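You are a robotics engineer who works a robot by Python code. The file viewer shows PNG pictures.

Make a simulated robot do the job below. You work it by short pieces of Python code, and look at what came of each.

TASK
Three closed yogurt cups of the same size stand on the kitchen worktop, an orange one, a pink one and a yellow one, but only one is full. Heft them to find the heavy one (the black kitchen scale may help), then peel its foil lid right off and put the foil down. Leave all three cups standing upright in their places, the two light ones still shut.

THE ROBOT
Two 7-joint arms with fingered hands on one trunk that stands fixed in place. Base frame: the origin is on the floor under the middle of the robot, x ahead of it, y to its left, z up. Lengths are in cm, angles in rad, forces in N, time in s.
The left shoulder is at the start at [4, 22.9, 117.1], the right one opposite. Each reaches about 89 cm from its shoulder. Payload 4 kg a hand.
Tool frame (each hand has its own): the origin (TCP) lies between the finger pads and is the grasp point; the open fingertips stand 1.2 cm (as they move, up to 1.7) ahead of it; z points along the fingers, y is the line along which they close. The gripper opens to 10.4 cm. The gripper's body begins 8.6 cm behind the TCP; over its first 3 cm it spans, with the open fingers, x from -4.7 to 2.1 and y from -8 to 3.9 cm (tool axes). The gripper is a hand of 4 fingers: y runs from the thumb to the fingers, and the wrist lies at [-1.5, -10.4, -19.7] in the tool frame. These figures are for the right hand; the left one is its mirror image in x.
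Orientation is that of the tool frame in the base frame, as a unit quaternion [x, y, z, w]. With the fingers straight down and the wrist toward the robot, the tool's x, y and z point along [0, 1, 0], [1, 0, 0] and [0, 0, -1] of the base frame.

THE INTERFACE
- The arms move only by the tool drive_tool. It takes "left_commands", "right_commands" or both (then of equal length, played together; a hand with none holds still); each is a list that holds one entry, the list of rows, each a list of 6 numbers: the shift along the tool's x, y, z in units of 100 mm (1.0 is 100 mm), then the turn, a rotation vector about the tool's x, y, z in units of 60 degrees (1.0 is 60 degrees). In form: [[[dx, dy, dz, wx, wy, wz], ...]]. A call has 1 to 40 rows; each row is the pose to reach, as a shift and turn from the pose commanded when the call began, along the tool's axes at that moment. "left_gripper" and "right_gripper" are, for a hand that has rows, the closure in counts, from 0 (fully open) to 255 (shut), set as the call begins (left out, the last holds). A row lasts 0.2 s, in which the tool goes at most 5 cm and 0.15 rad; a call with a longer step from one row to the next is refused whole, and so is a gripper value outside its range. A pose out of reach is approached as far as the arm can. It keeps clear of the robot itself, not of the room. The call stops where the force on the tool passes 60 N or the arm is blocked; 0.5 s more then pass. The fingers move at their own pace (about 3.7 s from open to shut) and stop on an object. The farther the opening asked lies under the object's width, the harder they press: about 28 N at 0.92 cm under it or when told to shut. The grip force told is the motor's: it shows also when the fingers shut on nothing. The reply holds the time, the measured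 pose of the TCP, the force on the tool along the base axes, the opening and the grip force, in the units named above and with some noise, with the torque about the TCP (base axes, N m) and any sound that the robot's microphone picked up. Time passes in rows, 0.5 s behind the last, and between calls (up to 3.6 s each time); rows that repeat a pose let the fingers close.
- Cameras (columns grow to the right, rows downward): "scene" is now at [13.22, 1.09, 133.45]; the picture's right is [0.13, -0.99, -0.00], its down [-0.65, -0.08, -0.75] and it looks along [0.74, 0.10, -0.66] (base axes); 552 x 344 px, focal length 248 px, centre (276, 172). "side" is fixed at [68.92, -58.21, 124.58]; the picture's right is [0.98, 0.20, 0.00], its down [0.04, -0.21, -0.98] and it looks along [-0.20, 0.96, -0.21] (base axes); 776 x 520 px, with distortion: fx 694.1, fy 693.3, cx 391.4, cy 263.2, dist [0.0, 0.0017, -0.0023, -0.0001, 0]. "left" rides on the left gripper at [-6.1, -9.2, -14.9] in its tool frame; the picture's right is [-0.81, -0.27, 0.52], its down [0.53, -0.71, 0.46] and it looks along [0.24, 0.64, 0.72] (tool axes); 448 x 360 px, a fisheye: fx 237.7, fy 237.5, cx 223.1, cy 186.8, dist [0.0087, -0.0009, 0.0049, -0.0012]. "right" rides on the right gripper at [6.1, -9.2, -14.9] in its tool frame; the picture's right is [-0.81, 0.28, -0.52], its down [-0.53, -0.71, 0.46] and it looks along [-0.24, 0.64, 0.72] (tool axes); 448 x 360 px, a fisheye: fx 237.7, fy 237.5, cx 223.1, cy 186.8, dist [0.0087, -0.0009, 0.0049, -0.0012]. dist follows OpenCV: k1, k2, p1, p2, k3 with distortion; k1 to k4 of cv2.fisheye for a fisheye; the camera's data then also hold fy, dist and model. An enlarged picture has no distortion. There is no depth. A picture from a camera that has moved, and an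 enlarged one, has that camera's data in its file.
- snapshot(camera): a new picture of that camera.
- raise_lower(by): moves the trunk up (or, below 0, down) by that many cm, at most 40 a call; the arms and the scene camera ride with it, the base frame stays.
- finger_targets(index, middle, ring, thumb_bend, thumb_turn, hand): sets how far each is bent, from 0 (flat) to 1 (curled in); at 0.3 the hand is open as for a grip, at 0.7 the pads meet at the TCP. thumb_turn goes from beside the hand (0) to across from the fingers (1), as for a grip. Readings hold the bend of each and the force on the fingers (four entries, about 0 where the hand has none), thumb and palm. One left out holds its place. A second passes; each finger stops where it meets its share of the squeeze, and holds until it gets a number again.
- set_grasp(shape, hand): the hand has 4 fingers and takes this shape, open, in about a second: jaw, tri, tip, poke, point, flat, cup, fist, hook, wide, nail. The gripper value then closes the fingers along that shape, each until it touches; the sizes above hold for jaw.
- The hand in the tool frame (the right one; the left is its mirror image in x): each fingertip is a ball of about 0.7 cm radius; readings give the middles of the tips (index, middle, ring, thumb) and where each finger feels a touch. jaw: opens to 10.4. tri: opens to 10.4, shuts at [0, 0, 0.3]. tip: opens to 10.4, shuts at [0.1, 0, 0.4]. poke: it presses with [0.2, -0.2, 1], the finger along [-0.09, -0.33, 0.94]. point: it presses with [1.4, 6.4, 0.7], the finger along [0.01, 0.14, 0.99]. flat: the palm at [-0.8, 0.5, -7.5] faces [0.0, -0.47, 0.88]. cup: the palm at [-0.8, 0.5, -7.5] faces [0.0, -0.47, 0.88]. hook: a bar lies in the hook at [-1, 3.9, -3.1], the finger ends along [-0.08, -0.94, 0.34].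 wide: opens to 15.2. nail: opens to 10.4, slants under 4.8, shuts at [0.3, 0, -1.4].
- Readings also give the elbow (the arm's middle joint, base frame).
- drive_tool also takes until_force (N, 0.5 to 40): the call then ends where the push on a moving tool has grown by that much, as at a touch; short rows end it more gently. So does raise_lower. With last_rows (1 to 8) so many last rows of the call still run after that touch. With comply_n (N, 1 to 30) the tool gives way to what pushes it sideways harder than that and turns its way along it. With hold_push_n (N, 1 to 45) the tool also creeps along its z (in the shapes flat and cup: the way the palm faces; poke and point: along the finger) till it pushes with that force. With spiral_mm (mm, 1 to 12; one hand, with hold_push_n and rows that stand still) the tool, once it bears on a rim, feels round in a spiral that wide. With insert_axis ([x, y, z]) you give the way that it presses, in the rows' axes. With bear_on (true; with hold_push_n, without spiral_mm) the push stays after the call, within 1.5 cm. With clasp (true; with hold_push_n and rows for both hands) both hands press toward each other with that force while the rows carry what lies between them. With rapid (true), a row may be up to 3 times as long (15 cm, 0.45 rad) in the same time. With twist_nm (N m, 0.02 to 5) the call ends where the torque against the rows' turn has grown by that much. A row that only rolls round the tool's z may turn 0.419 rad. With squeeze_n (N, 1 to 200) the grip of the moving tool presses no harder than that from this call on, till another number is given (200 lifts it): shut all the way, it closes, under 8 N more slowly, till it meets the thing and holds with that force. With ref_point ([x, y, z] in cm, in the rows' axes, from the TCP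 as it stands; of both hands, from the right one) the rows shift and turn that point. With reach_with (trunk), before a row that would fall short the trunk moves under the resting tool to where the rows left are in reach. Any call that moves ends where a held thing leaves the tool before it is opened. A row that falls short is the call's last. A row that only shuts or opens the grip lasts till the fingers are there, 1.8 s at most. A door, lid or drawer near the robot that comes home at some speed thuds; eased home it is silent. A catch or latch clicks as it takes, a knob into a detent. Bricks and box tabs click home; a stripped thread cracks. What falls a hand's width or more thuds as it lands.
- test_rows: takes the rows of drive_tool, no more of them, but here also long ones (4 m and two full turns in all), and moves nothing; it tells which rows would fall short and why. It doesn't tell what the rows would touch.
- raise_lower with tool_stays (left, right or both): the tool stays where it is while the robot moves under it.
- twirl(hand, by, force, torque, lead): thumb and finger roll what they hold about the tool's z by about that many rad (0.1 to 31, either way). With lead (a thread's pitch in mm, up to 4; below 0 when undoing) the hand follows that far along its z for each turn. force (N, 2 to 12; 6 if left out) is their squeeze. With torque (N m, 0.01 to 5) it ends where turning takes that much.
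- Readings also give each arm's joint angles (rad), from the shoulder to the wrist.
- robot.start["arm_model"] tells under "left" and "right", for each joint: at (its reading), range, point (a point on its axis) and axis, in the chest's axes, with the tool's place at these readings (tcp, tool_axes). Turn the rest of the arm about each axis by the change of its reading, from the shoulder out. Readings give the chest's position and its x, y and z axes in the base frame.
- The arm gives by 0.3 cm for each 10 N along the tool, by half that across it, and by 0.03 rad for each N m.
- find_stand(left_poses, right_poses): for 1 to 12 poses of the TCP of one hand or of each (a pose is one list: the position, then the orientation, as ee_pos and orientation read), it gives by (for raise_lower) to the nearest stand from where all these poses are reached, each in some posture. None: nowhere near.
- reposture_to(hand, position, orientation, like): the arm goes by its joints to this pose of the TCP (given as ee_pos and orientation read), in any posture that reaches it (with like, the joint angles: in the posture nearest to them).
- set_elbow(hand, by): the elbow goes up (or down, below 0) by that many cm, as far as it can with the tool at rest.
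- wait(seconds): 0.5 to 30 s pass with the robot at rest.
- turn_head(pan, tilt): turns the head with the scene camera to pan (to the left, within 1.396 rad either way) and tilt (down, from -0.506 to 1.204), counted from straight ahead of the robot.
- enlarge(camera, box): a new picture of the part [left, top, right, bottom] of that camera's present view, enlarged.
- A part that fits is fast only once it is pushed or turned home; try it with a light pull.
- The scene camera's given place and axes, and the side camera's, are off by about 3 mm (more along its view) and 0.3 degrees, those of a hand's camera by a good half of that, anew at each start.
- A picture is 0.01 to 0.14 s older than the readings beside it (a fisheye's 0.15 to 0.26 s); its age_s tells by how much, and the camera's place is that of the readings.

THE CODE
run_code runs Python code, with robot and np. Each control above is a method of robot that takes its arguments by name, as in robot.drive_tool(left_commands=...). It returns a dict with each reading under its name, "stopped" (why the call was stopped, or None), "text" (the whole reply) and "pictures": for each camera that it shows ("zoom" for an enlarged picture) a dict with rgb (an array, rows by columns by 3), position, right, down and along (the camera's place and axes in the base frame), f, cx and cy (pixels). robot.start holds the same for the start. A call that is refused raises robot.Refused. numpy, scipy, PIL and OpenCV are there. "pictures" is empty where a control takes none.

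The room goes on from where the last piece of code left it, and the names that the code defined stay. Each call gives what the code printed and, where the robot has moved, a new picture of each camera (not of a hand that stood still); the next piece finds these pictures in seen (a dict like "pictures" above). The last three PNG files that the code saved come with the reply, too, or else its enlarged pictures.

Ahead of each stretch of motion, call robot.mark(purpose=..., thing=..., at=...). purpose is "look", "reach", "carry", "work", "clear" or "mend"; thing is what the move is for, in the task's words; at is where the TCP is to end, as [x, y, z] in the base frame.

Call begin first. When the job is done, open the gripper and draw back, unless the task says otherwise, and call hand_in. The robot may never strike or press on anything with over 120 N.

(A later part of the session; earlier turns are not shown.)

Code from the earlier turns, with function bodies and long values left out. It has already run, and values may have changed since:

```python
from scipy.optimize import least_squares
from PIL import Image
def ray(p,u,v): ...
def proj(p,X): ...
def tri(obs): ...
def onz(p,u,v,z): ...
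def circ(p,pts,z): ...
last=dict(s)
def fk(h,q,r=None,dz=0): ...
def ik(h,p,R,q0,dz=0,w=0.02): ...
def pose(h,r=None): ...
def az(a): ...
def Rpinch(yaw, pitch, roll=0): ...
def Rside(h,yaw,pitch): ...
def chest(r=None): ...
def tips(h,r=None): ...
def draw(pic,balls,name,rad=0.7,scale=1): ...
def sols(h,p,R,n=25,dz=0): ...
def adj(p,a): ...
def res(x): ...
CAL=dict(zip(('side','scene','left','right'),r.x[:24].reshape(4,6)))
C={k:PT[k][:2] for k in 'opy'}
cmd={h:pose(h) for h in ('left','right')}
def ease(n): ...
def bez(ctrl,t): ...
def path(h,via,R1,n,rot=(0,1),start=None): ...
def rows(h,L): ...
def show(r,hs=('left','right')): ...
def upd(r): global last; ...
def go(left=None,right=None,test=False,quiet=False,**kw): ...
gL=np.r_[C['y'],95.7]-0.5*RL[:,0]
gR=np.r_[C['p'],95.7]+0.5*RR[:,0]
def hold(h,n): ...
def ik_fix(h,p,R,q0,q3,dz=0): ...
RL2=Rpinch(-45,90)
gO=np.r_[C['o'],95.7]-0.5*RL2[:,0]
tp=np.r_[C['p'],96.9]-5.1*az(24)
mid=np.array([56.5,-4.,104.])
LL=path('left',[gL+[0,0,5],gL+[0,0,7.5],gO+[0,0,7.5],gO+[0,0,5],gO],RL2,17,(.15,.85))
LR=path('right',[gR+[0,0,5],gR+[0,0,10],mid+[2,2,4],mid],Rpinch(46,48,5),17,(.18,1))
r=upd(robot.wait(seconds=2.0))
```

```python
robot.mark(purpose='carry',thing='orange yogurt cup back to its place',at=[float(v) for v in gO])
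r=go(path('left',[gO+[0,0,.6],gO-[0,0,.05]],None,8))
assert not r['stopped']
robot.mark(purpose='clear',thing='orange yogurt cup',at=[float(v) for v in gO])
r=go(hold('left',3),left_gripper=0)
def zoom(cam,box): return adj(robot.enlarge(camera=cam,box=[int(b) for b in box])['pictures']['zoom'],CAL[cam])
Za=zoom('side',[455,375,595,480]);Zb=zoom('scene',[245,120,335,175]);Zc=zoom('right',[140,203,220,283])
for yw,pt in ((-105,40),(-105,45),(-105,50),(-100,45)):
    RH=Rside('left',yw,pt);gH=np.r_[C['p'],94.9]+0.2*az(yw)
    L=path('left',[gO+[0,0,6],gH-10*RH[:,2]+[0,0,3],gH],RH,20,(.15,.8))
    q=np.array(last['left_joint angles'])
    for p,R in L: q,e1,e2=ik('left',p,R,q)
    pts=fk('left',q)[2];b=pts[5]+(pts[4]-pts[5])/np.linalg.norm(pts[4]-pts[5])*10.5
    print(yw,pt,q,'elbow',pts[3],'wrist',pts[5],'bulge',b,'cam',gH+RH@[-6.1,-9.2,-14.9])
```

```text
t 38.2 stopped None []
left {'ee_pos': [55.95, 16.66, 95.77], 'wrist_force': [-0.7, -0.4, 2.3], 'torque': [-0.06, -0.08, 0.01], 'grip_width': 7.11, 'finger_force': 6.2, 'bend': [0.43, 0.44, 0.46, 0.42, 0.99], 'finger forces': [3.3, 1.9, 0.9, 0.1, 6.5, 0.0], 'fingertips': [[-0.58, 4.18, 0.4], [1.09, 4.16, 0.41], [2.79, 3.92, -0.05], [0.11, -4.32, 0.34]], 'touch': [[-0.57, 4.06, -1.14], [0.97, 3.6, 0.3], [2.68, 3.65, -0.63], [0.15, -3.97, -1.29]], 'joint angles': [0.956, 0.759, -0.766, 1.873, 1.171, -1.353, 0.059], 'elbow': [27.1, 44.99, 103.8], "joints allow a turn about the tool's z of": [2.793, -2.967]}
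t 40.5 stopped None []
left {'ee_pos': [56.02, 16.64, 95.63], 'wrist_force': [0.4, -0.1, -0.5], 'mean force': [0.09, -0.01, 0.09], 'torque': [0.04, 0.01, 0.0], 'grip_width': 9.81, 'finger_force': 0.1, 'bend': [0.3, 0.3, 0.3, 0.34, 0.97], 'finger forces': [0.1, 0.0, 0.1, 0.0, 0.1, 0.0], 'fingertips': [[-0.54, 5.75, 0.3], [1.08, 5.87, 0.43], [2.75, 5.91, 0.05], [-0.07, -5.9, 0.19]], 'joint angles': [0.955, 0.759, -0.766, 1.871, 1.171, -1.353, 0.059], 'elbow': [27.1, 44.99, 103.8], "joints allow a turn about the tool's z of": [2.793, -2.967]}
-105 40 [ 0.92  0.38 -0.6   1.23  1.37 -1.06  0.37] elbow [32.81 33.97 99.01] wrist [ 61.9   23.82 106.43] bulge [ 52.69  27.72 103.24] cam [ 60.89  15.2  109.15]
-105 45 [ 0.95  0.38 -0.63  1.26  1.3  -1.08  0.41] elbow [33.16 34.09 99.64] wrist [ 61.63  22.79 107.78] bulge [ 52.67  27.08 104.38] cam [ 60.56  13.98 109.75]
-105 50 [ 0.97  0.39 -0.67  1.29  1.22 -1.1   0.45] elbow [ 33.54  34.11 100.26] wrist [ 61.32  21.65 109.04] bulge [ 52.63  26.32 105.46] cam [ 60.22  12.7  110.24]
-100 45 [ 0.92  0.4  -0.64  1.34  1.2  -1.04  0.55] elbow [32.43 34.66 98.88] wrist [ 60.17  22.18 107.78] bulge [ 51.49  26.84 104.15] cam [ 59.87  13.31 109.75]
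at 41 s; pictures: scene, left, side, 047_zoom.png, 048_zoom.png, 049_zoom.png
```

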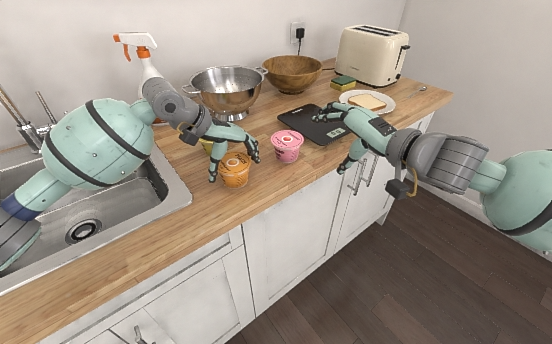

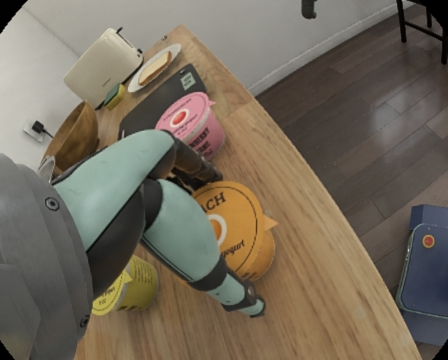

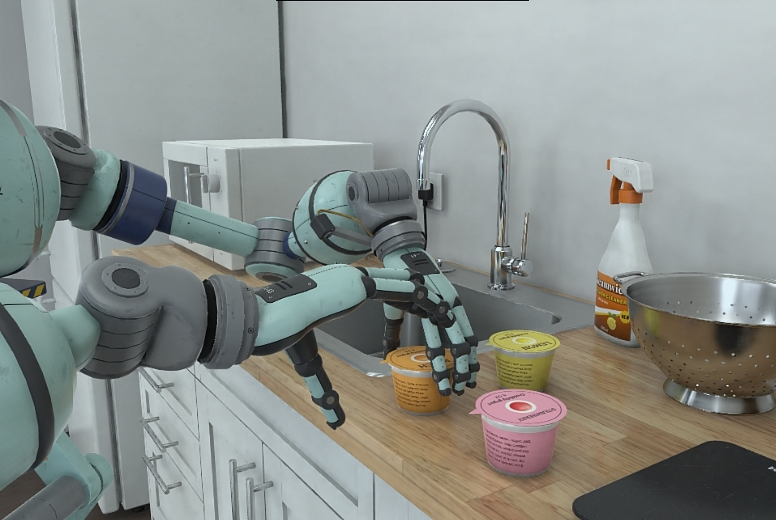

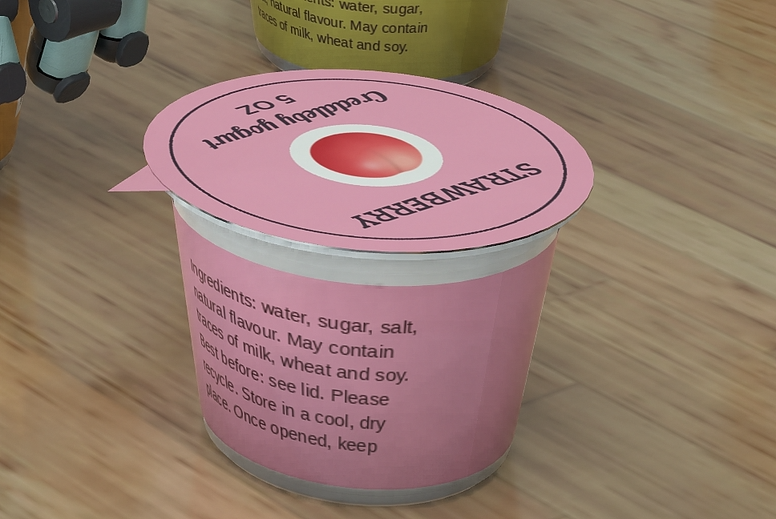

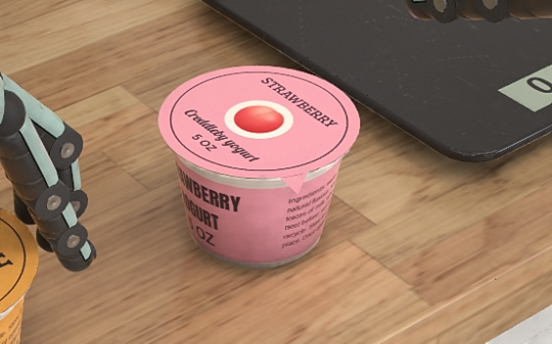

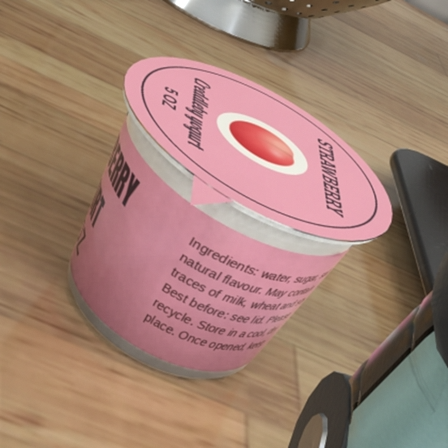

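```python
cp,e=tri([(Za,366.5,155),(Zb,260,120),(Zc,262,143)]);print(cp,e)
tt,e=tri([(Za,107,191),(Zb,297,193),(Zc,192,205)]);print(tt,e,np.degrees(np.arctan2(*(cp-tt)[1::-1])),np.linalg.norm((cp-tt)[:2]))
assert np.linalg.norm(cp[:2]-C['p'])<0.5
RH=Rside('left',-105,43);gH=np.r_[cp[:2],94.95]+0.2*az(-105)
preH=gH-4.5*RH[:,2]+[0,0,1.5]
r=upd(robot.set_grasp(shape='tip',hand='right'));show(r,['right'])
LL=path('left',[gO+[0,0,5],gO+[0,0,8],preH+[-1,1.5,4],preH],RH,17,(.12,1))
RP=Rpinch(47,28,7)
preR=tt-5.0*az(47)+[0,0,1.0]
LR=path('right',[preR],RP,17)
for p,R in LL:
    T=np.array(last['left_fingertips'])@R.T+p
    print(p,T[:,2].min().round(1),[round(float(np.min(np.hypot(np.maximum(np.linalg.norm(T[:,:2]-C[k],axis=1)-4.3,0),np.maximum(T[:,2]-97,0)))),1) for k in 'opy'])
r=go(LL,LR,test=True)
```

```text
[67.88  5.5  96.98] [0.08, 0.14, 0.16]
[63.07  3.46 96.73] [0.04, 0.08, 0.09] 23.03696368998683 5.226388260259211
t 41.4 stopped None []
right {'ee_pos': [56.46, -4.1, 104.14], 'wrist_force': [-0.2, -0.1, 0.5], 'torque': [0.01, -0.05, 0.03], 'grip_width': 9.81, 'finger_force': 0.1, 'bend': [0.31, 0.9, 0.93, 0.3, 0.97], 'finger forces': [0.0, 0.0, 0.0, 0.0, 0.0, 0.0], 'fingertips': [[0.02, 5.79, 0.27], [-0.87, -0.32, -4.23], [-2.47, -0.72, -5.15], [-0.01, -5.91, 0.18]], 'joint angles': [1.164, 0.881, -1.243, 2.138, -2.738, 0.555, -2.131], 'elbow': [26.66, -47.36, 108.03]}
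[56.23 16.62 95.85] 95.4 [1.5, 5.8, 8.2]
[56.23 16.62 96.4 ] 96.0 [1.5, 5.7, 8.2]
[56.25 16.6  97.23] 96.8 [1.6, 5.7, 8.2]
[56.34 16.55 98.23] 97.8 [1.8, 5.7, 8.2]
[56.58 16.41 99.29] 98.9 [2.3, 5.8, 8.2]
[ 57.07  16.12 100.32] 99.9 [3.0, 5.8, 8.3]
[ 57.91  15.63 101.21] 100.8 [3.8, 5.7, 8.5]
[ 59.13  14.9  101.9 ] 101.3 [4.4, 5.4, 8.8]
[ 60.68  13.96 102.31] 101.5 [4.8, 5.2, 9.3]
[ 62.45  12.87 102.44] 101.4 [5.0, 4.9, 10.0]
[ 64.24  11.74 102.28] 101.1 [4.9, 4.5, 10.9]
[ 65.85  10.69 101.88] 100.5 [4.7, 4.0, 11.5]
[ 67.12   9.81 101.32] 99.7 [5.0, 3.7, 11.7]
[ 67.97   9.17 100.68] 98.9 [5.4, 3.3, 12.0]
[ 68.44   8.76 100.1 ] 98.2 [5.7, 3.1, 12.2]
[68.64  8.55 99.68] 97.7 [5.8, 2.9, 12.4]
[68.68  8.49 99.52] 97.5 [5.8, 2.9, 12.4]
every row is in reach
left fingertips at the last pose, as now bent (base frame): [[73.9, 6.4, 99.8], [74.3, 7.4, 98.5], [74.6, 8.7, 97.4], [62.7, 9.8, 99.4]]
right fingertips at the last pose, as now bent (base frame): [[62.1, 1.4, 102.7], [57.6, -3.7, 99.4], [58.0, -5.5, 99.3], [57.4, -1.6, 92.5]]
at 41 s; pictures: scene, right, side
```

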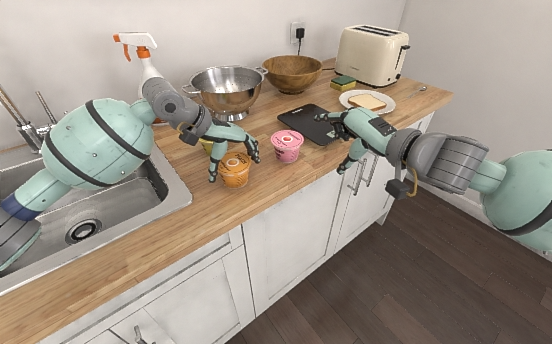

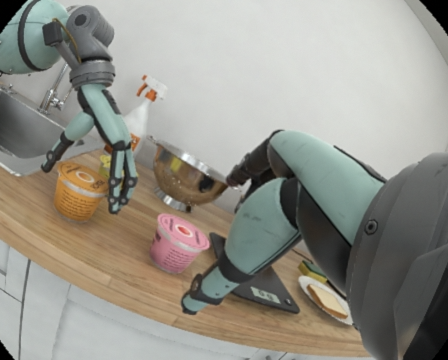

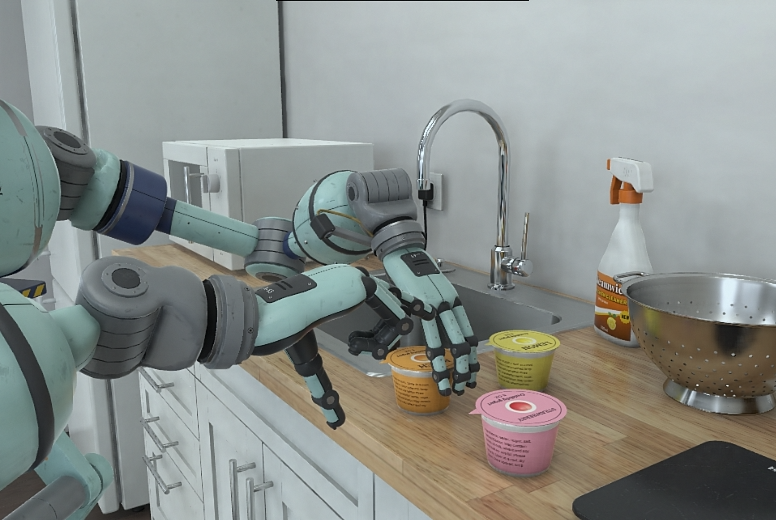

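```python
robot.mark(purpose='reach',thing='pink yogurt cup (left hand to hold it, right hand toward its foil tab)',at=[float(v) for v in gH])
r=go(LL,LR,right_gripper=205,squeeze_n=12)
q=np.array(last['left_joint angles'])
for p,R in path('left',[gH],RH,6): q,e1,e2=ik('left',p,R,q)
pts=fk('left',q)[2];b=pts[5]+(pts[4]-pts[5])/np.linalg.norm(pts[4]-pts[5])*10.5
print(q,'elbow',pts[3],'wrist',pts[5],'bulge',b)
```

```text
t 45.2 stopped None []
left {'ee_pos': [68.53, 8.45, 99.49], 'wrist_force': [0.1, 0.7, 0.0], 'torque': [-0.04, 0.0, 0.03], 'grip_width': 9.82, 'finger_force': 0.1, 'bend': [0.3, 0.3, 0.3, 0.34, 0.97], 'finger forces': [0.0, 0.1, 0.1, 0.0, 0.1, 0.0], 'fingertips': [[-0.54, 5.75, 0.3], [1.08, 5.87, 0.43], [2.75, 5.91, 0.05], [-0.07, -5.9, 0.19]], 'joint angles': [1.007, 0.421, -0.583, 1.244, 1.368, -1.154, 0.4], 'elbow': [32.39, 35.38, 102.17], "joints allow a turn about the tool's z of": [0.873, -1.571]}
right {'ee_pos': [59.58, -0.37, 97.73], 'wrist_force': [0.5, -0.7, -0.4], 'torque': [0.02, 0.04, -0.01], 'grip_width': 2.19, 'finger_force': 0.1, 'bend': [0.62, 0.93, 0.95, 0.62, 1.0], 'finger forces': [0.1, 0.0, 0.0, 0.0, 0.0, 0.1], 'fingertips': [[-0.08, 1.7, 0.4], [-0.89, -0.38, -4.71], [-2.46, -0.74, -5.52], [0.0, -1.84, 0.3]], 'joint angles': [0.483, 0.496, -0.702, 1.883, -2.8, 0.175, -2.688], 'elbow': [20.67, -37.74, 90.67], "joints allow a turn about the tool's z of": [0.524, -1.396]}
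[ 0.93  0.38 -0.62  1.25  1.32 -1.07  0.4 ] elbow [33.09 33.88 99.32] wrist [ 61.74  22.94 107.3 ] bulge [ 52.7   27.1  103.94]
at 45 s; pictures: scene, right, left, side
```

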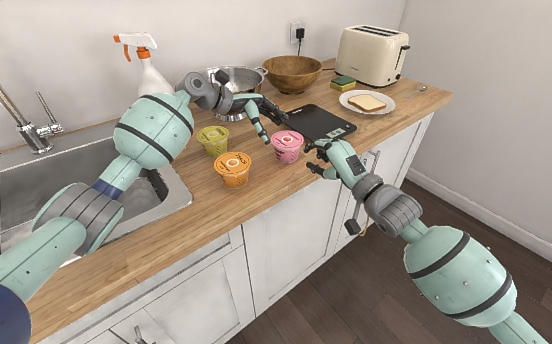

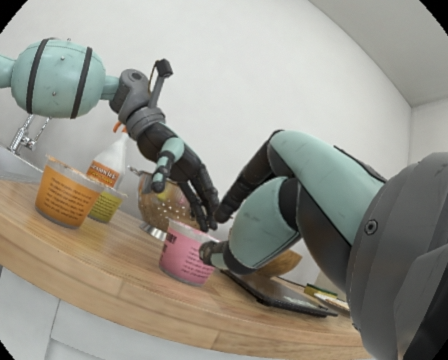

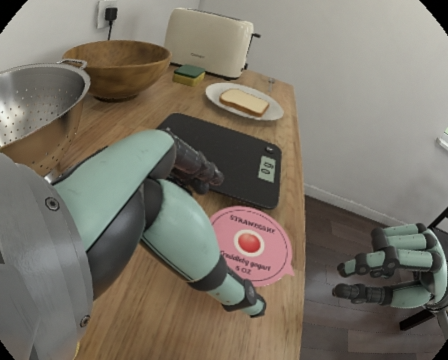

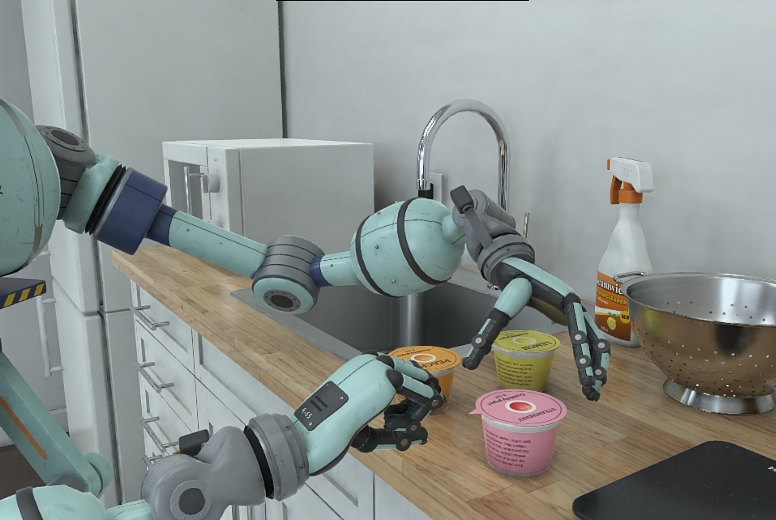

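```python
robot.mark(purpose='reach',thing='pink yogurt cup, to hold it steady',at=[float(v) for v in gH])
r=go(path('left',[gH],RH,7))
assert not r['stopped'] and np.linalg.norm(r['left_wrist_force'])<3 and max(r['left_finger forces'])<1
r=go(hold('left',5),left_gripper=255,squeeze_n=12)
p,R=pose('left');print([None if t is None else p+R@np.array(t) for t in r['left_touch']])
```

```text
t 46.8 stopped None []
left {'ee_pos': [67.68, 5.37, 94.94], 'wrist_force': [0.9, -0.4, -0.8], 'torque': [0.02, -0.01, 0.02], 'grip_width': 9.84, 'finger_force': 0.0, 'bend': [0.3, 0.3, 0.3, 0.34, 0.97], 'finger forces': [0.3, 0.0, 0.1, 0.0, 0.0, 0.1], 'fingertips': [[-0.5, 5.92, 0.32], [1.08, 5.87, 0.43], [2.75, 5.91, 0.05], [-0.07, -5.9, 0.19]], 'touch': [[-0.78, 4.09, -2.21], None, None, None], 'joint angles': [0.937, 0.389, -0.635, 1.262, 1.332, -1.059, 0.405], 'elbow': [31.68, 34.15, 99.97], "joints allow a turn about the tool's z of": [0.873, -1.571]}
t 49.6 stopped None []
left {'ee_pos': [67.69, 5.34, 94.92], 'wrist_force': [0.0, -0.6, 0.2], 'mean force': [0.05, -0.02, 0.21], 'torque': [-0.03, 0.01, 0.02], 'grip_width': 7.32, 'finger_force': 12.0, 'bend': [0.33, 0.47, 0.44, 0.44, 0.99], 'finger forces': [8.6, 3.9, 0.1, 0.0, 12.5, 0.0], 'fingertips': [[-0.64, 5.42, 0.4], [1.16, 3.7, 0.52], [2.83, 4.17, 0.04], [-0.03, -4.01, 0.31]], 'touch': [[-0.93, 4.03, -2.1], [0.95, 3.19, 0.47], None, [0.06, -3.6, -0.13]], 'joint angles': [0.937, 0.389, -0.634, 1.262, 1.333, -1.058, 0.403], 'elbow': [31.68, 34.15, 99.97], "joints allow a turn about the tool's z of": [0.873, -1.571]}
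[array([71.81,  5.15, 97.03]), array([70.85,  4.79, 93.91]), None, array([64.25,  6.42, 94.96])]
at 50 s; pictures: scene, left, side
```

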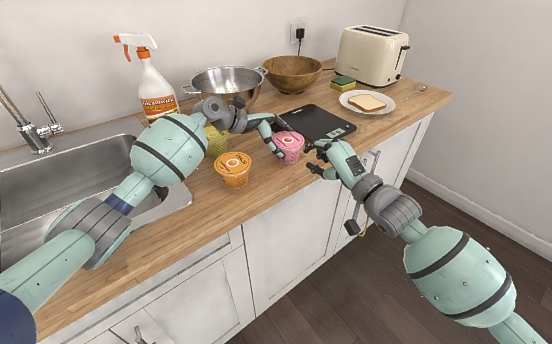

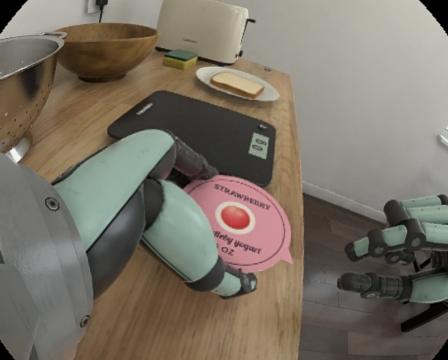

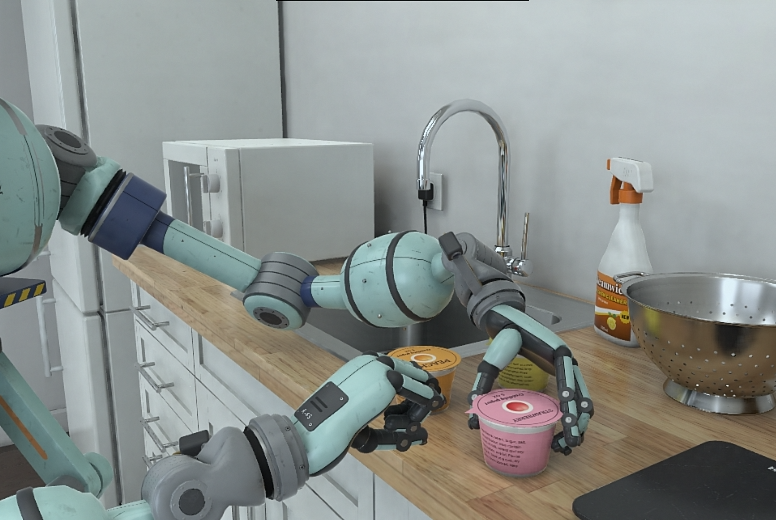

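```python
Za=zoom('side',[440,365,610,485]);Zb=zoom('left',[170,150,310,310]);Zc=zoom('right',[130,190,250,310])
```

```text
at 50 s; pictures: 059_zoom.png, 060_zoom.png, 061_zoom.png
```

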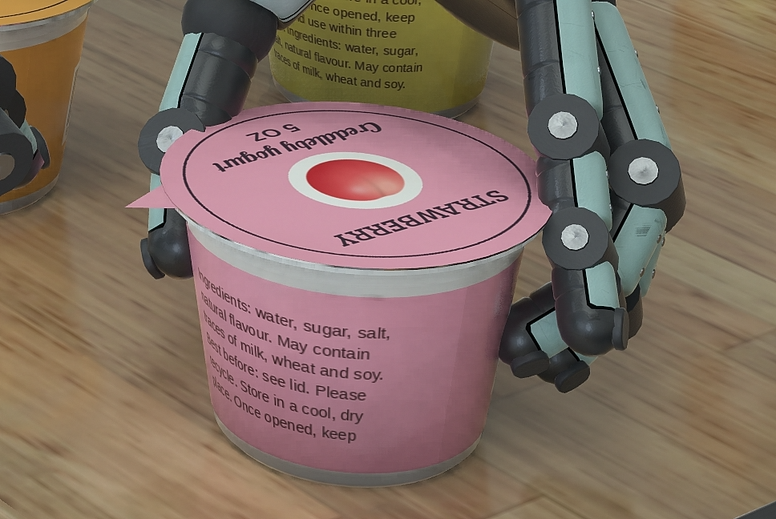

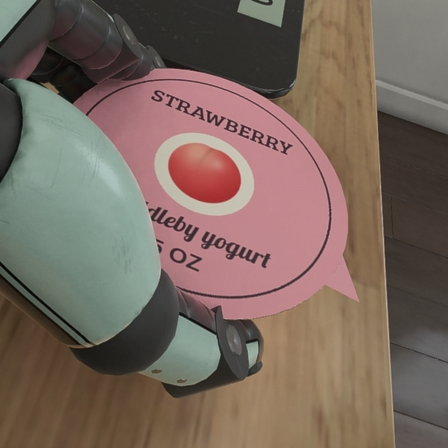

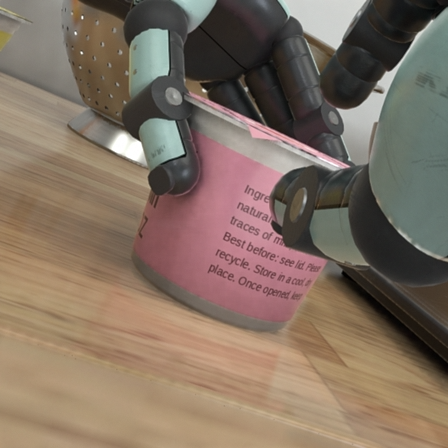

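```python
Zd=zoom('scene',[262,125,342,175])
ptsA=[(160,172),(180,137),(250,109),(335,101),(430,113),(500,142),(530,237),(470,261),(390,268),(300,259),(230,238),(180,208)]
ptsB=[(200,73),(260,91),(310,132),(340,185),(348,225),(318,291),(280,311),(240,319),(190,312),(100,84)]
def fitlid(sets,x0):
    def f(x):
        n=np.array([x[3],x[4],1]);n/=np.linalg.norm(n);r=[]
        for p,pts in sets:
            for u,v in pts:
                o,d=ray(p,u,v);X=o+d*((x[:3]-o)@n)/(d@n);r.append(np.linalg.norm(X-x[:3])-4.32)
        return r
    return least_squares(f,x0,loss='soft_l1',f_scale=.05)
r=fitlid([(Za,ptsA),(Zb,ptsB)],[67.6,5.6,97,0,0]);print(r.x[:3],np.degrees(r.x[3:]),r.fun)
print('centre',tri([(Za,355.5,180),(Zb,204,173)]))
print('tab',tri([(Za,125,208),(Zb,360,303),(Zc,251,139)]),tri([(Zb,360,303),(Zc,251,139)]))
print('tab base R',tri([(Za,176,207),(Zb,344,254),(Zc,278,139)]),'L',tri([(Zb,326,286),(Zc,246,124)]))
print('index PIP',tri([(Za,563,125),(Zc,331,118)]))
Ze=zoom('left',[270,215,400,330]);draw(Ze,tips('right')[[0,3]],'e.png')
Zf=zoom('right',[170,195,250,275]);draw(Zf,tips('right')[[0,3]],'f.png')
draw(Zd,tips('right')[[0,3]],'d.png')
print(tips('right')[[0,3]])
```

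```text
[67.66  5.29 97.05] [ 0.23 -0.93] [ 0.   -0.02 -0.04  0.04  0.05 -0.12  0.    0.02 -0.01 -0.01 -0.01  0.
 -0.06  0.15  0.04 -0.07 -0.02  0.01 -0.    0.03 -0.   -0.02]
centre (array([67.65,  5.34, 97.01]), [0.02, 0.02])
tab (array([62.69,  3.55, 96.63]), [0.05, 0.08, 0.1]) (array([62.66,  3.52, 96.59]), [0.08, 0.08])
tab base R (array([63.84,  3.27, 96.94]), [0.02, 0.14, 0.15]) L (array([63.37,  4.32, 96.91]), [0.08, 0.08])
index PIP (array([72.13,  5.93, 98.42]), [0.04, 0.04])
[[60.64  0.31 98.9 ]
 [59.08 -0.62 95.86]]
at 50 s; pictures: e.png, f.png, d.png
```

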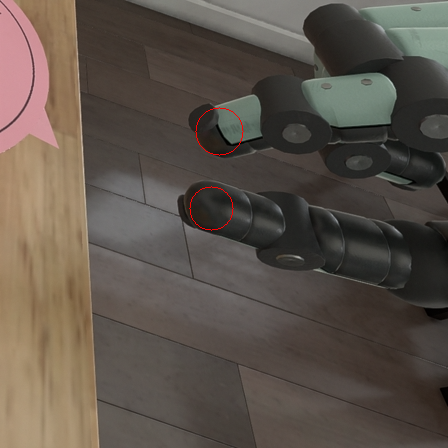

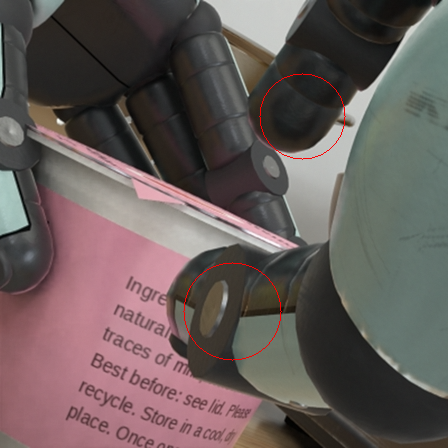

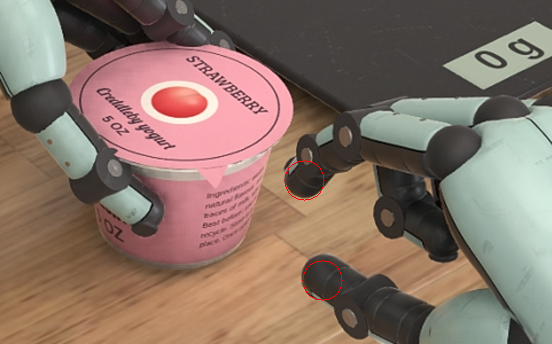

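```python
p,R=pose('right')
th,e=tri([(Ze,207,205),(Zf,211,293),(Zd,323,275)]);print(th,e,R.T@(th-p))
ix,e=tri([(Ze,219,132),(Zf,291,112),(Zd,304,178)]);print(ix,e,R.T@(ix-p))
print(cmd['right'][0]-p,RP[:,1])
cp=np.array([67.65,5.33,97.01]);tt=np.array([62.68,3.54,96.62]);bs=np.array([63.6,3.8,96.93])
u=az(199.8)
def rz(r_,z,lat=0): return np.r_[cp[:2],z]+u*r_+az(109.8)*lat
print(rz(5.28,96.62),rz(4.33,96.93))
thumb_tool=np.array([0.08,-1.42,0.4])
gT=rz(5.12,95.8,-0.08)-RP@thumb_tool
print(gT)
LR=path('right',[gT+1.5*u+[0,0,-.25],gT],RP,8)
for p_,R_ in LR: t_=p_+R_@thumb_tool;print(np.linalg.norm((t_-cp)[:2]).round(2),t_[2].round(2))
r=go(right=LR,test=True)
```

```text
[59.14 -0.43 95.99] [0.09, 0.23, 0.19] [ 0.11 -1.65  0.4 ]
[60.61  0.4  98.94] [0.0, 0.1, 0.1] [0.01 1.75 0.42]
[0.01 0.13 0.12] [0.41 0.26 0.88]
[62.68  3.54 96.62] [63.58  3.86 96.93]
[63.25  3.57 97.22]
9.76 96.25
9.0 96.1
8.03 95.93
7.06 95.8
6.24 95.74
5.63 95.75
5.25 95.78
5.12 95.8
every row is in reach
right fingertips at the last pose, as now bent (base frame): [[64.1, 4.2, 98.6], [60.8, -0.2, 99.0], [61.3, -2.0, 99.0], [62.7, 3.3, 95.5]]
at 50 s; pictures: scene, side
```

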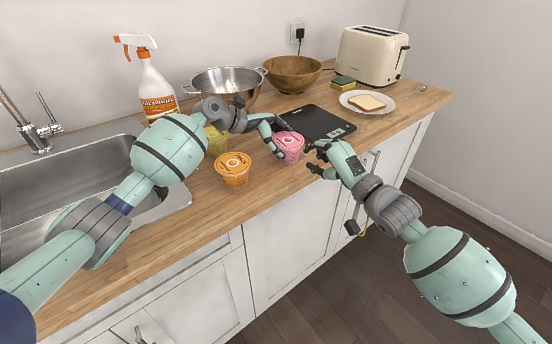

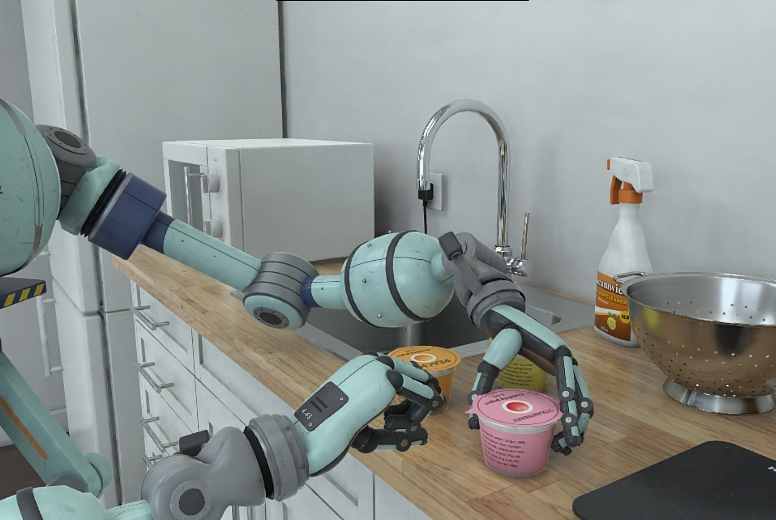

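```python
robot.mark(purpose='reach',thing="tab of the pink cup's foil lid",at=[float(v) for v in gT])
r=go(right=LR,right_gripper=220)
def cyl(X): X=np.array(X)-np.r_[cp[:2],0];return np.array([X@u,X@az(109.8),X[2]])
def rep():
    for h in ('right','left'):
        p,R=pose(h);T=tips(h)
        if h=='right': print('index',cyl(T[0]),'thumb',cyl(T[3]))
        print(h,'touch',[None if t is None else cyl(p+R@np.array(t)) for t in r.get(h+'_touch',[])],r[h+'_finger forces'],r[h+'_wrist_force'],r.get(h+'_mean force'))
rep()
def zat(cam,X,w,h=None):
    pic=robot.snapshot(camera=cam)['pictures'][cam];c=proj(adj(pic,CAL[cam]),X)[0];h=h or w*pic['rgb'].shape[0]/pic['rgb'].shape[1]
    H,W=pic['rgb'].shape[:2]
    c=np.clip(c,[w/2,h/2],[W-w/2,H-h/2])
    return zoom(cam,[c[0]-w/2,c[1]-h/2,c[0]+w/2,c[1]+h/2])
def look(X,wl=80,ws=60):
    Z=[zat('left',X,wl,wl),zat('right',X,wl,wl),zat('scene',X,ws),zat('side',X,ws*2.2)]
    im=Image.new('RGB',(1328,448+520))
    for z,o in zip(Z,((0,0),(460,0),(0,452),(552,452))): im.paste(Image.fromarray(z['rgb']),o)
    im.save('look.png');return Z
Z=look(rz(4.8,96.8))
```

```text
t 51.6 stopped None []
right {'ee_pos': [63.23, 3.43, 97.26], 'wrist_force': [-0.1, 0.7, -0.6], 'torque': [-0.01, 0.0, 0.0], 'grip_width': 1.38, 'finger_force': 0.1, 'bend': [0.64, 0.93, 0.95, 0.65, 1.0], 'finger forces': [0.0, 0.0, 0.0, 0.1, 0.1, 0.0], 'fingertips': [[0.11, 1.4, 0.44], [-0.89, -0.38, -4.71], [-2.54, -0.65, -5.52], [-0.02, -1.47, 0.3]], 'joint angles': [0.579, 0.38, -0.757, 1.712, -2.812, 0.145, -2.705], 'elbow': [23.6, -33.91, 91.09], "joints allow a turn about the tool's z of": [0.349, -1.396]}
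index [ 3.84  0.14 98.29] thumb [ 5.25 -0.35 95.83]
right touch [] [0.0, 0.0, 0.0, 0.1, 0.1, 0.0] [-0.1, 0.7, -0.6] None
left touch [array([-3.96, -1.67, 96.91]), array([-2.99, -1.59, 93.92]), None, array([ 2.78,  2.12, 94.98])] [6.5, 4.1, 0.0, 0.0, 11.5, 0.1] [-1.0, -1.2, 0.4] None
at 52 s; pictures: scene, right, side, look.png
```

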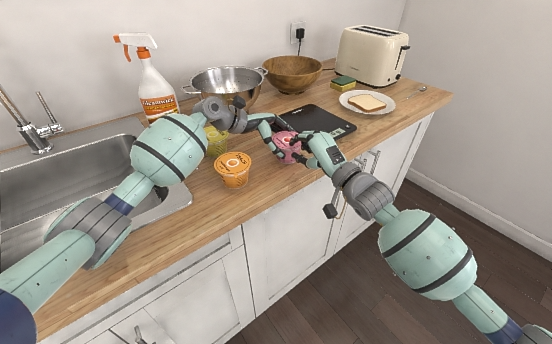

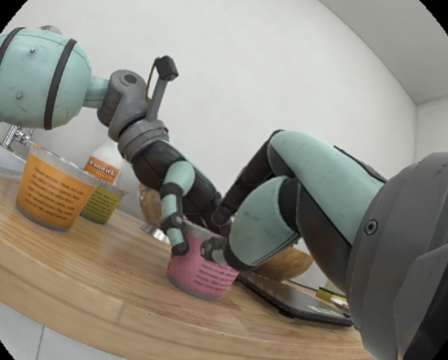

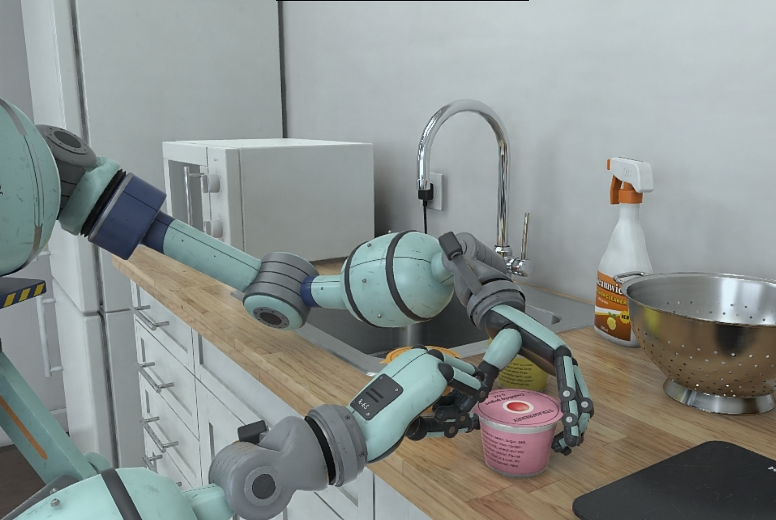

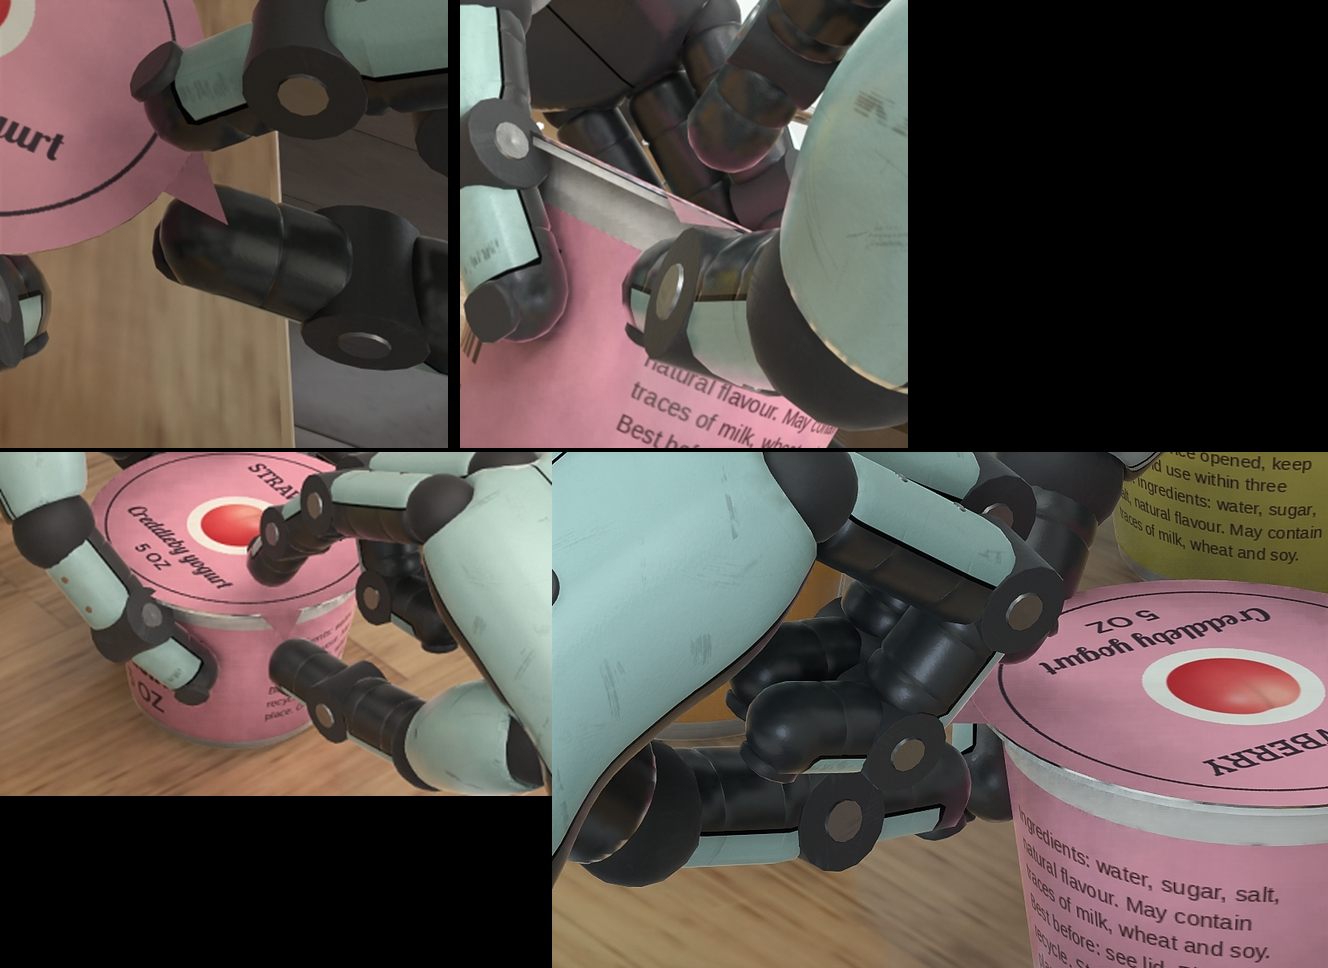

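```python
th,e=tri([(Z[0],203,236),(Z[1],206,283),(Z[2],293,211),(Z[3],375,333)]);print('thumb',cyl(th),e)
ix,e=tri([(Z[0],190,105),(Z[1],269,131),(Z[2],272,110)]);print('index',cyl(ix),e)
t2,e=tri([(Z[0],228,225),(Z[1],220,221),(Z[2],285,188)]);print('tab',cyl(t2),e)
b1,e=tri([(Z[0],164,191),(Z[1],207,197),(Z[2],265,167)]);print('tabL',cyl(b1),e)
b2,e=tri([(Z[0],201,151),(Z[2],300,163),(Z[3],440,271)]);print('tabR',cyl(b2),e)
print('mid',cyl((th+ix)/2))
```

```text
thumb [ 5.14 -0.26 95.8 ] [0.04, 0.18, 0.13, 0.07]
index [ 3.83  0.04 98.28] [0.03, 0.07, 0.1]
tab [ 5.23 -0.   96.71] [0.02, 0.1, 0.09]
tabL [ 4.33  0.38 96.89] [0.07, 0.14, 0.15]
tabR [ 4.3  -0.71 96.88] [0.09, 0.08, 0.14]
mid [ 4.48 -0.11 97.04]
at 52 s; pictures: none, as the robot has not moved
```

```python
gP=gT+0.11*u+[0,0,.15]
robot.mark(purpose='reach',thing="tab of the pink cup's foil lid",at=[float(v) for v in gP])
r=go(right=[(gP,RP)]*5,right_gripper=255,squeeze_n=25)
rep()
Z=look(rz(4.8,96.8))
```

```text
t 53.1 stopped None []
right {'ee_pos': [63.12, 3.43, 97.54], 'wrist_force': [-3.0, -1.3, 3.5], 'mean force': [-0.49, -0.71, 0.13], 'torque': [-0.01, 0.03, -0.03], 'grip_width': 0.22, 'finger_force': 0.1, 'bend': [0.73, 0.96, 0.98, 0.72, 1.0], 'finger forces': [0.1, 0.0, 0.1, 0.0, 0.0, 0.0], 'fingertips': [[0.32, -0.24, 0.13], [-0.91, -0.4, -5.3], [-2.5, -0.67, -6.1], [-0.63, -0.24, -0.02]], 'joint angles': [0.578, 0.382, -0.754, 1.723, -2.813, 0.152, -2.704], 'elbow': [23.68, -33.91, 91.18], "joints allow a turn about the tool's z of": [0.349, -1.396]}
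index [ 5.04  0.06 97.3 ] thumb [ 4.78 -0.86 97.27]
right touch [] [0.1, 0.0, 0.1, 0.0, 0.0, 0.0] [-3.0, -1.3, 3.5] [-0.49, -0.71, 0.13]
left touch [array([-3.97, -1.43, 97.17]), array([-3.04, -1.4 , 94.  ]), None, array([ 2.71,  2.22, 94.9 ])] [8.7, 4.2, 0.0, 0.1, 11.4, 0.0] [1.9, 1.5, 0.4] [0.69, 0.79, 0.17]
at 53 s; pictures: scene, right, side, look.png
```

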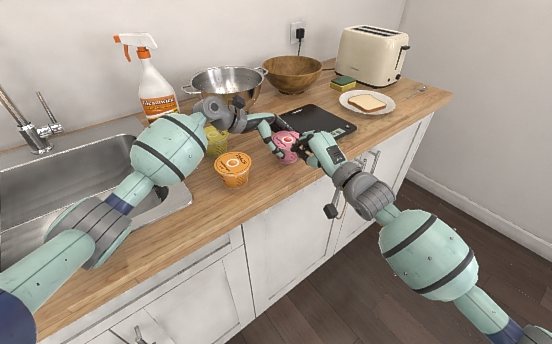

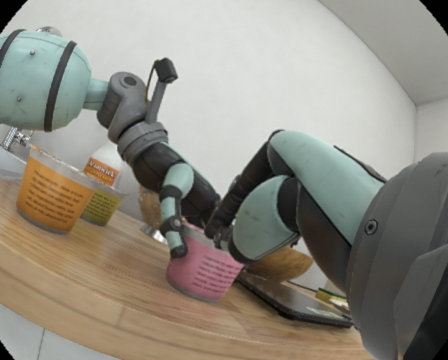

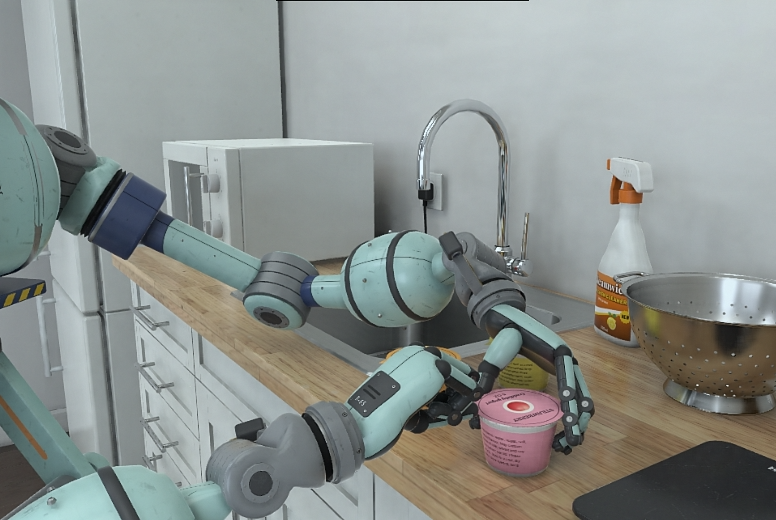

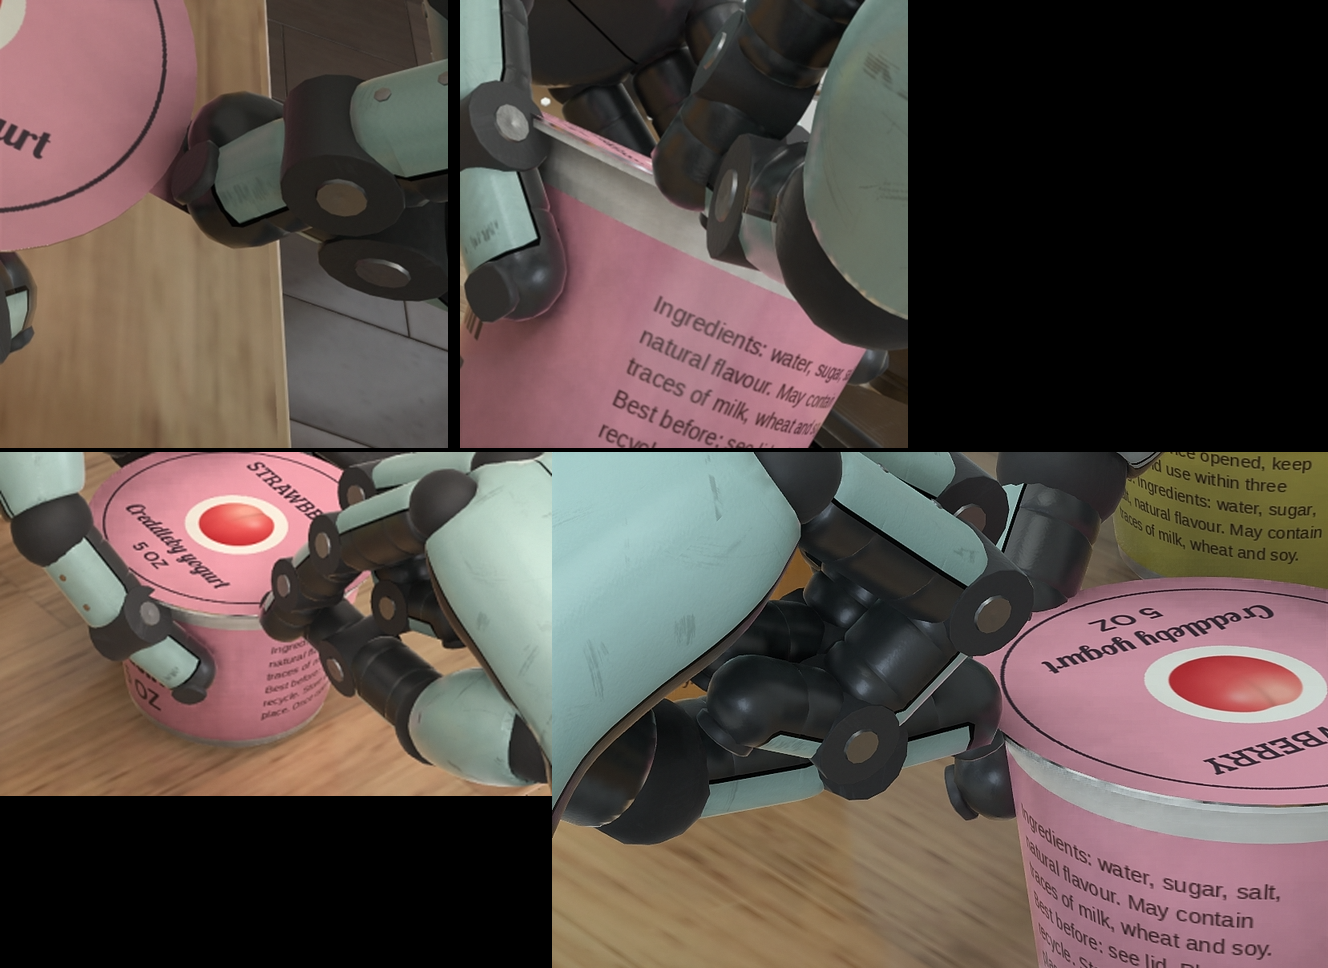

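```python
print(r['text'])
r=upd(robot.wait(seconds=0.5));show(r,['right']);rep()
Z=look(rz(4.8,96.8),wl=60,ws=40)
```

```text
time_s: 53.1
left_ee_pos: [67.7, 5.42, 94.95]
left_orientation: [0.729, 0.556, -0.317, 0.242]
left_wrist_force: [1.9, 1.5, 0.4]
left_mean force: [0.69, 0.79, 0.17]
left_torque: [-0.05, -0.02, -0.03]
left_grip_width: 7.27
left_finger_force: 11.6
left_shape: jaw
left_bend: [0.33, 0.46, 0.44, 0.45, 1.0]
left_finger forces: [8.7, 4.2, 0.0, 0.1, 11.4, 0.0]
left_fingertips: [[-0.61, 5.53, 0.39], [1.16, 3.82, 0.41], [2.83, 4.17, 0.04], [0.06, -3.96, 0.34]]
left_touch: [[-0.93, 4.05, -2.25], [1.04, 3.27, 0.28], -, [0.14, -3.52, -0.08]]
left_joint angles: [0.939, 0.389, -0.634, 1.258, 1.335, -1.059, 0.4]
left_elbow: [31.68, 34.15, 99.97]
right_ee_pos: [63.12, 3.43, 97.54]
right_orientation: [0.362, 0.777, 0.488, 0.161]
right_wrist_force: [-3.0, -1.3, 3.5]
right_mean force: [-0.49, -0.71, 0.13]
right_torque: [-0.01, 0.03, -0.03]
right_grip_width: 0.22
right_finger_force: 0.1
right_shape: tip
right_bend: [0.73, 0.96, 0.98, 0.72, 1.0]
right_finger forces: [0.1, 0.0, 0.1, 0.0, 0.0, 0.0]
right_fingertips: [[0.32, -0.24, 0.13], [-0.91, -0.4, -5.3], [-2.5, -0.67, -6.1], [-0.63, -0.24, -0.02]]
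right_joint angles: [0.578, 0.382, -0.754, 1.723, -2.813, 0.152, -2.704]
right_elbow: [23.68, -33.91, 91.18]
right joints allow a turn about the tool's z of: [0.349, -1.396]
trunk travel left (down, up): [-37.7, 13.0]
chest position: [1.61, 0.05, 117.12]
chest axes: [[0.9999, 0.0, -0.0134], [0.0, 1.0, -0.0001], [0.0134, 0.0001, 0.9999]]
head pan, tilt: [0.129, 0.707]
t 53.7 stopped None []
right {'ee_pos': [63.07, 3.38, 97.53], 'wrist_force': [-3.7, -1.7, 1.9], 'mean force': [-2.75, -1.93, 2.62], 'torque': [-0.02, 0.0, -0.02], 'grip_width': 0.02, 'finger_force': 25.3, 'bend': [0.71, 0.93, 0.95, 0.71, 1.0], 'finger forces': [0.0, 0.0, 0.0, 0.0, 0.0, 0.0], 'fingertips': [[0.22, 0.19, 0.13], [-0.91, -0.38, -4.67], [-2.43, -0.72, -5.54], [-0.69, -0.1, 0.16]], 'joint angles': [0.574, 0.384, -0.752, 1.726, -2.813, 0.152, -2.704], 'elbow': [23.84, -33.79, 91.04]}
index [ 4.87 -0.01 97.66] thumb [ 4.61 -0.86 97.3 ]
right touch [] [0.0, 0.0, 0.0, 0.0, 0.0, 0.0] [-3.7, -1.7, 1.9] [-2.75, -1.93, 2.62]
left touch [array([-3.97, -1.29, 97.01]), array([-2.88, -1.44, 93.97]), None, array([ 2.88,  2.3 , 94.94])] [9.7, 4.0, 0.1, 0.1, 11.6, 0.1] [3.0, 2.5, -0.4] [2.92, 2.18, 0.3]
at 54 s; pictures: scene, side, look.png
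```

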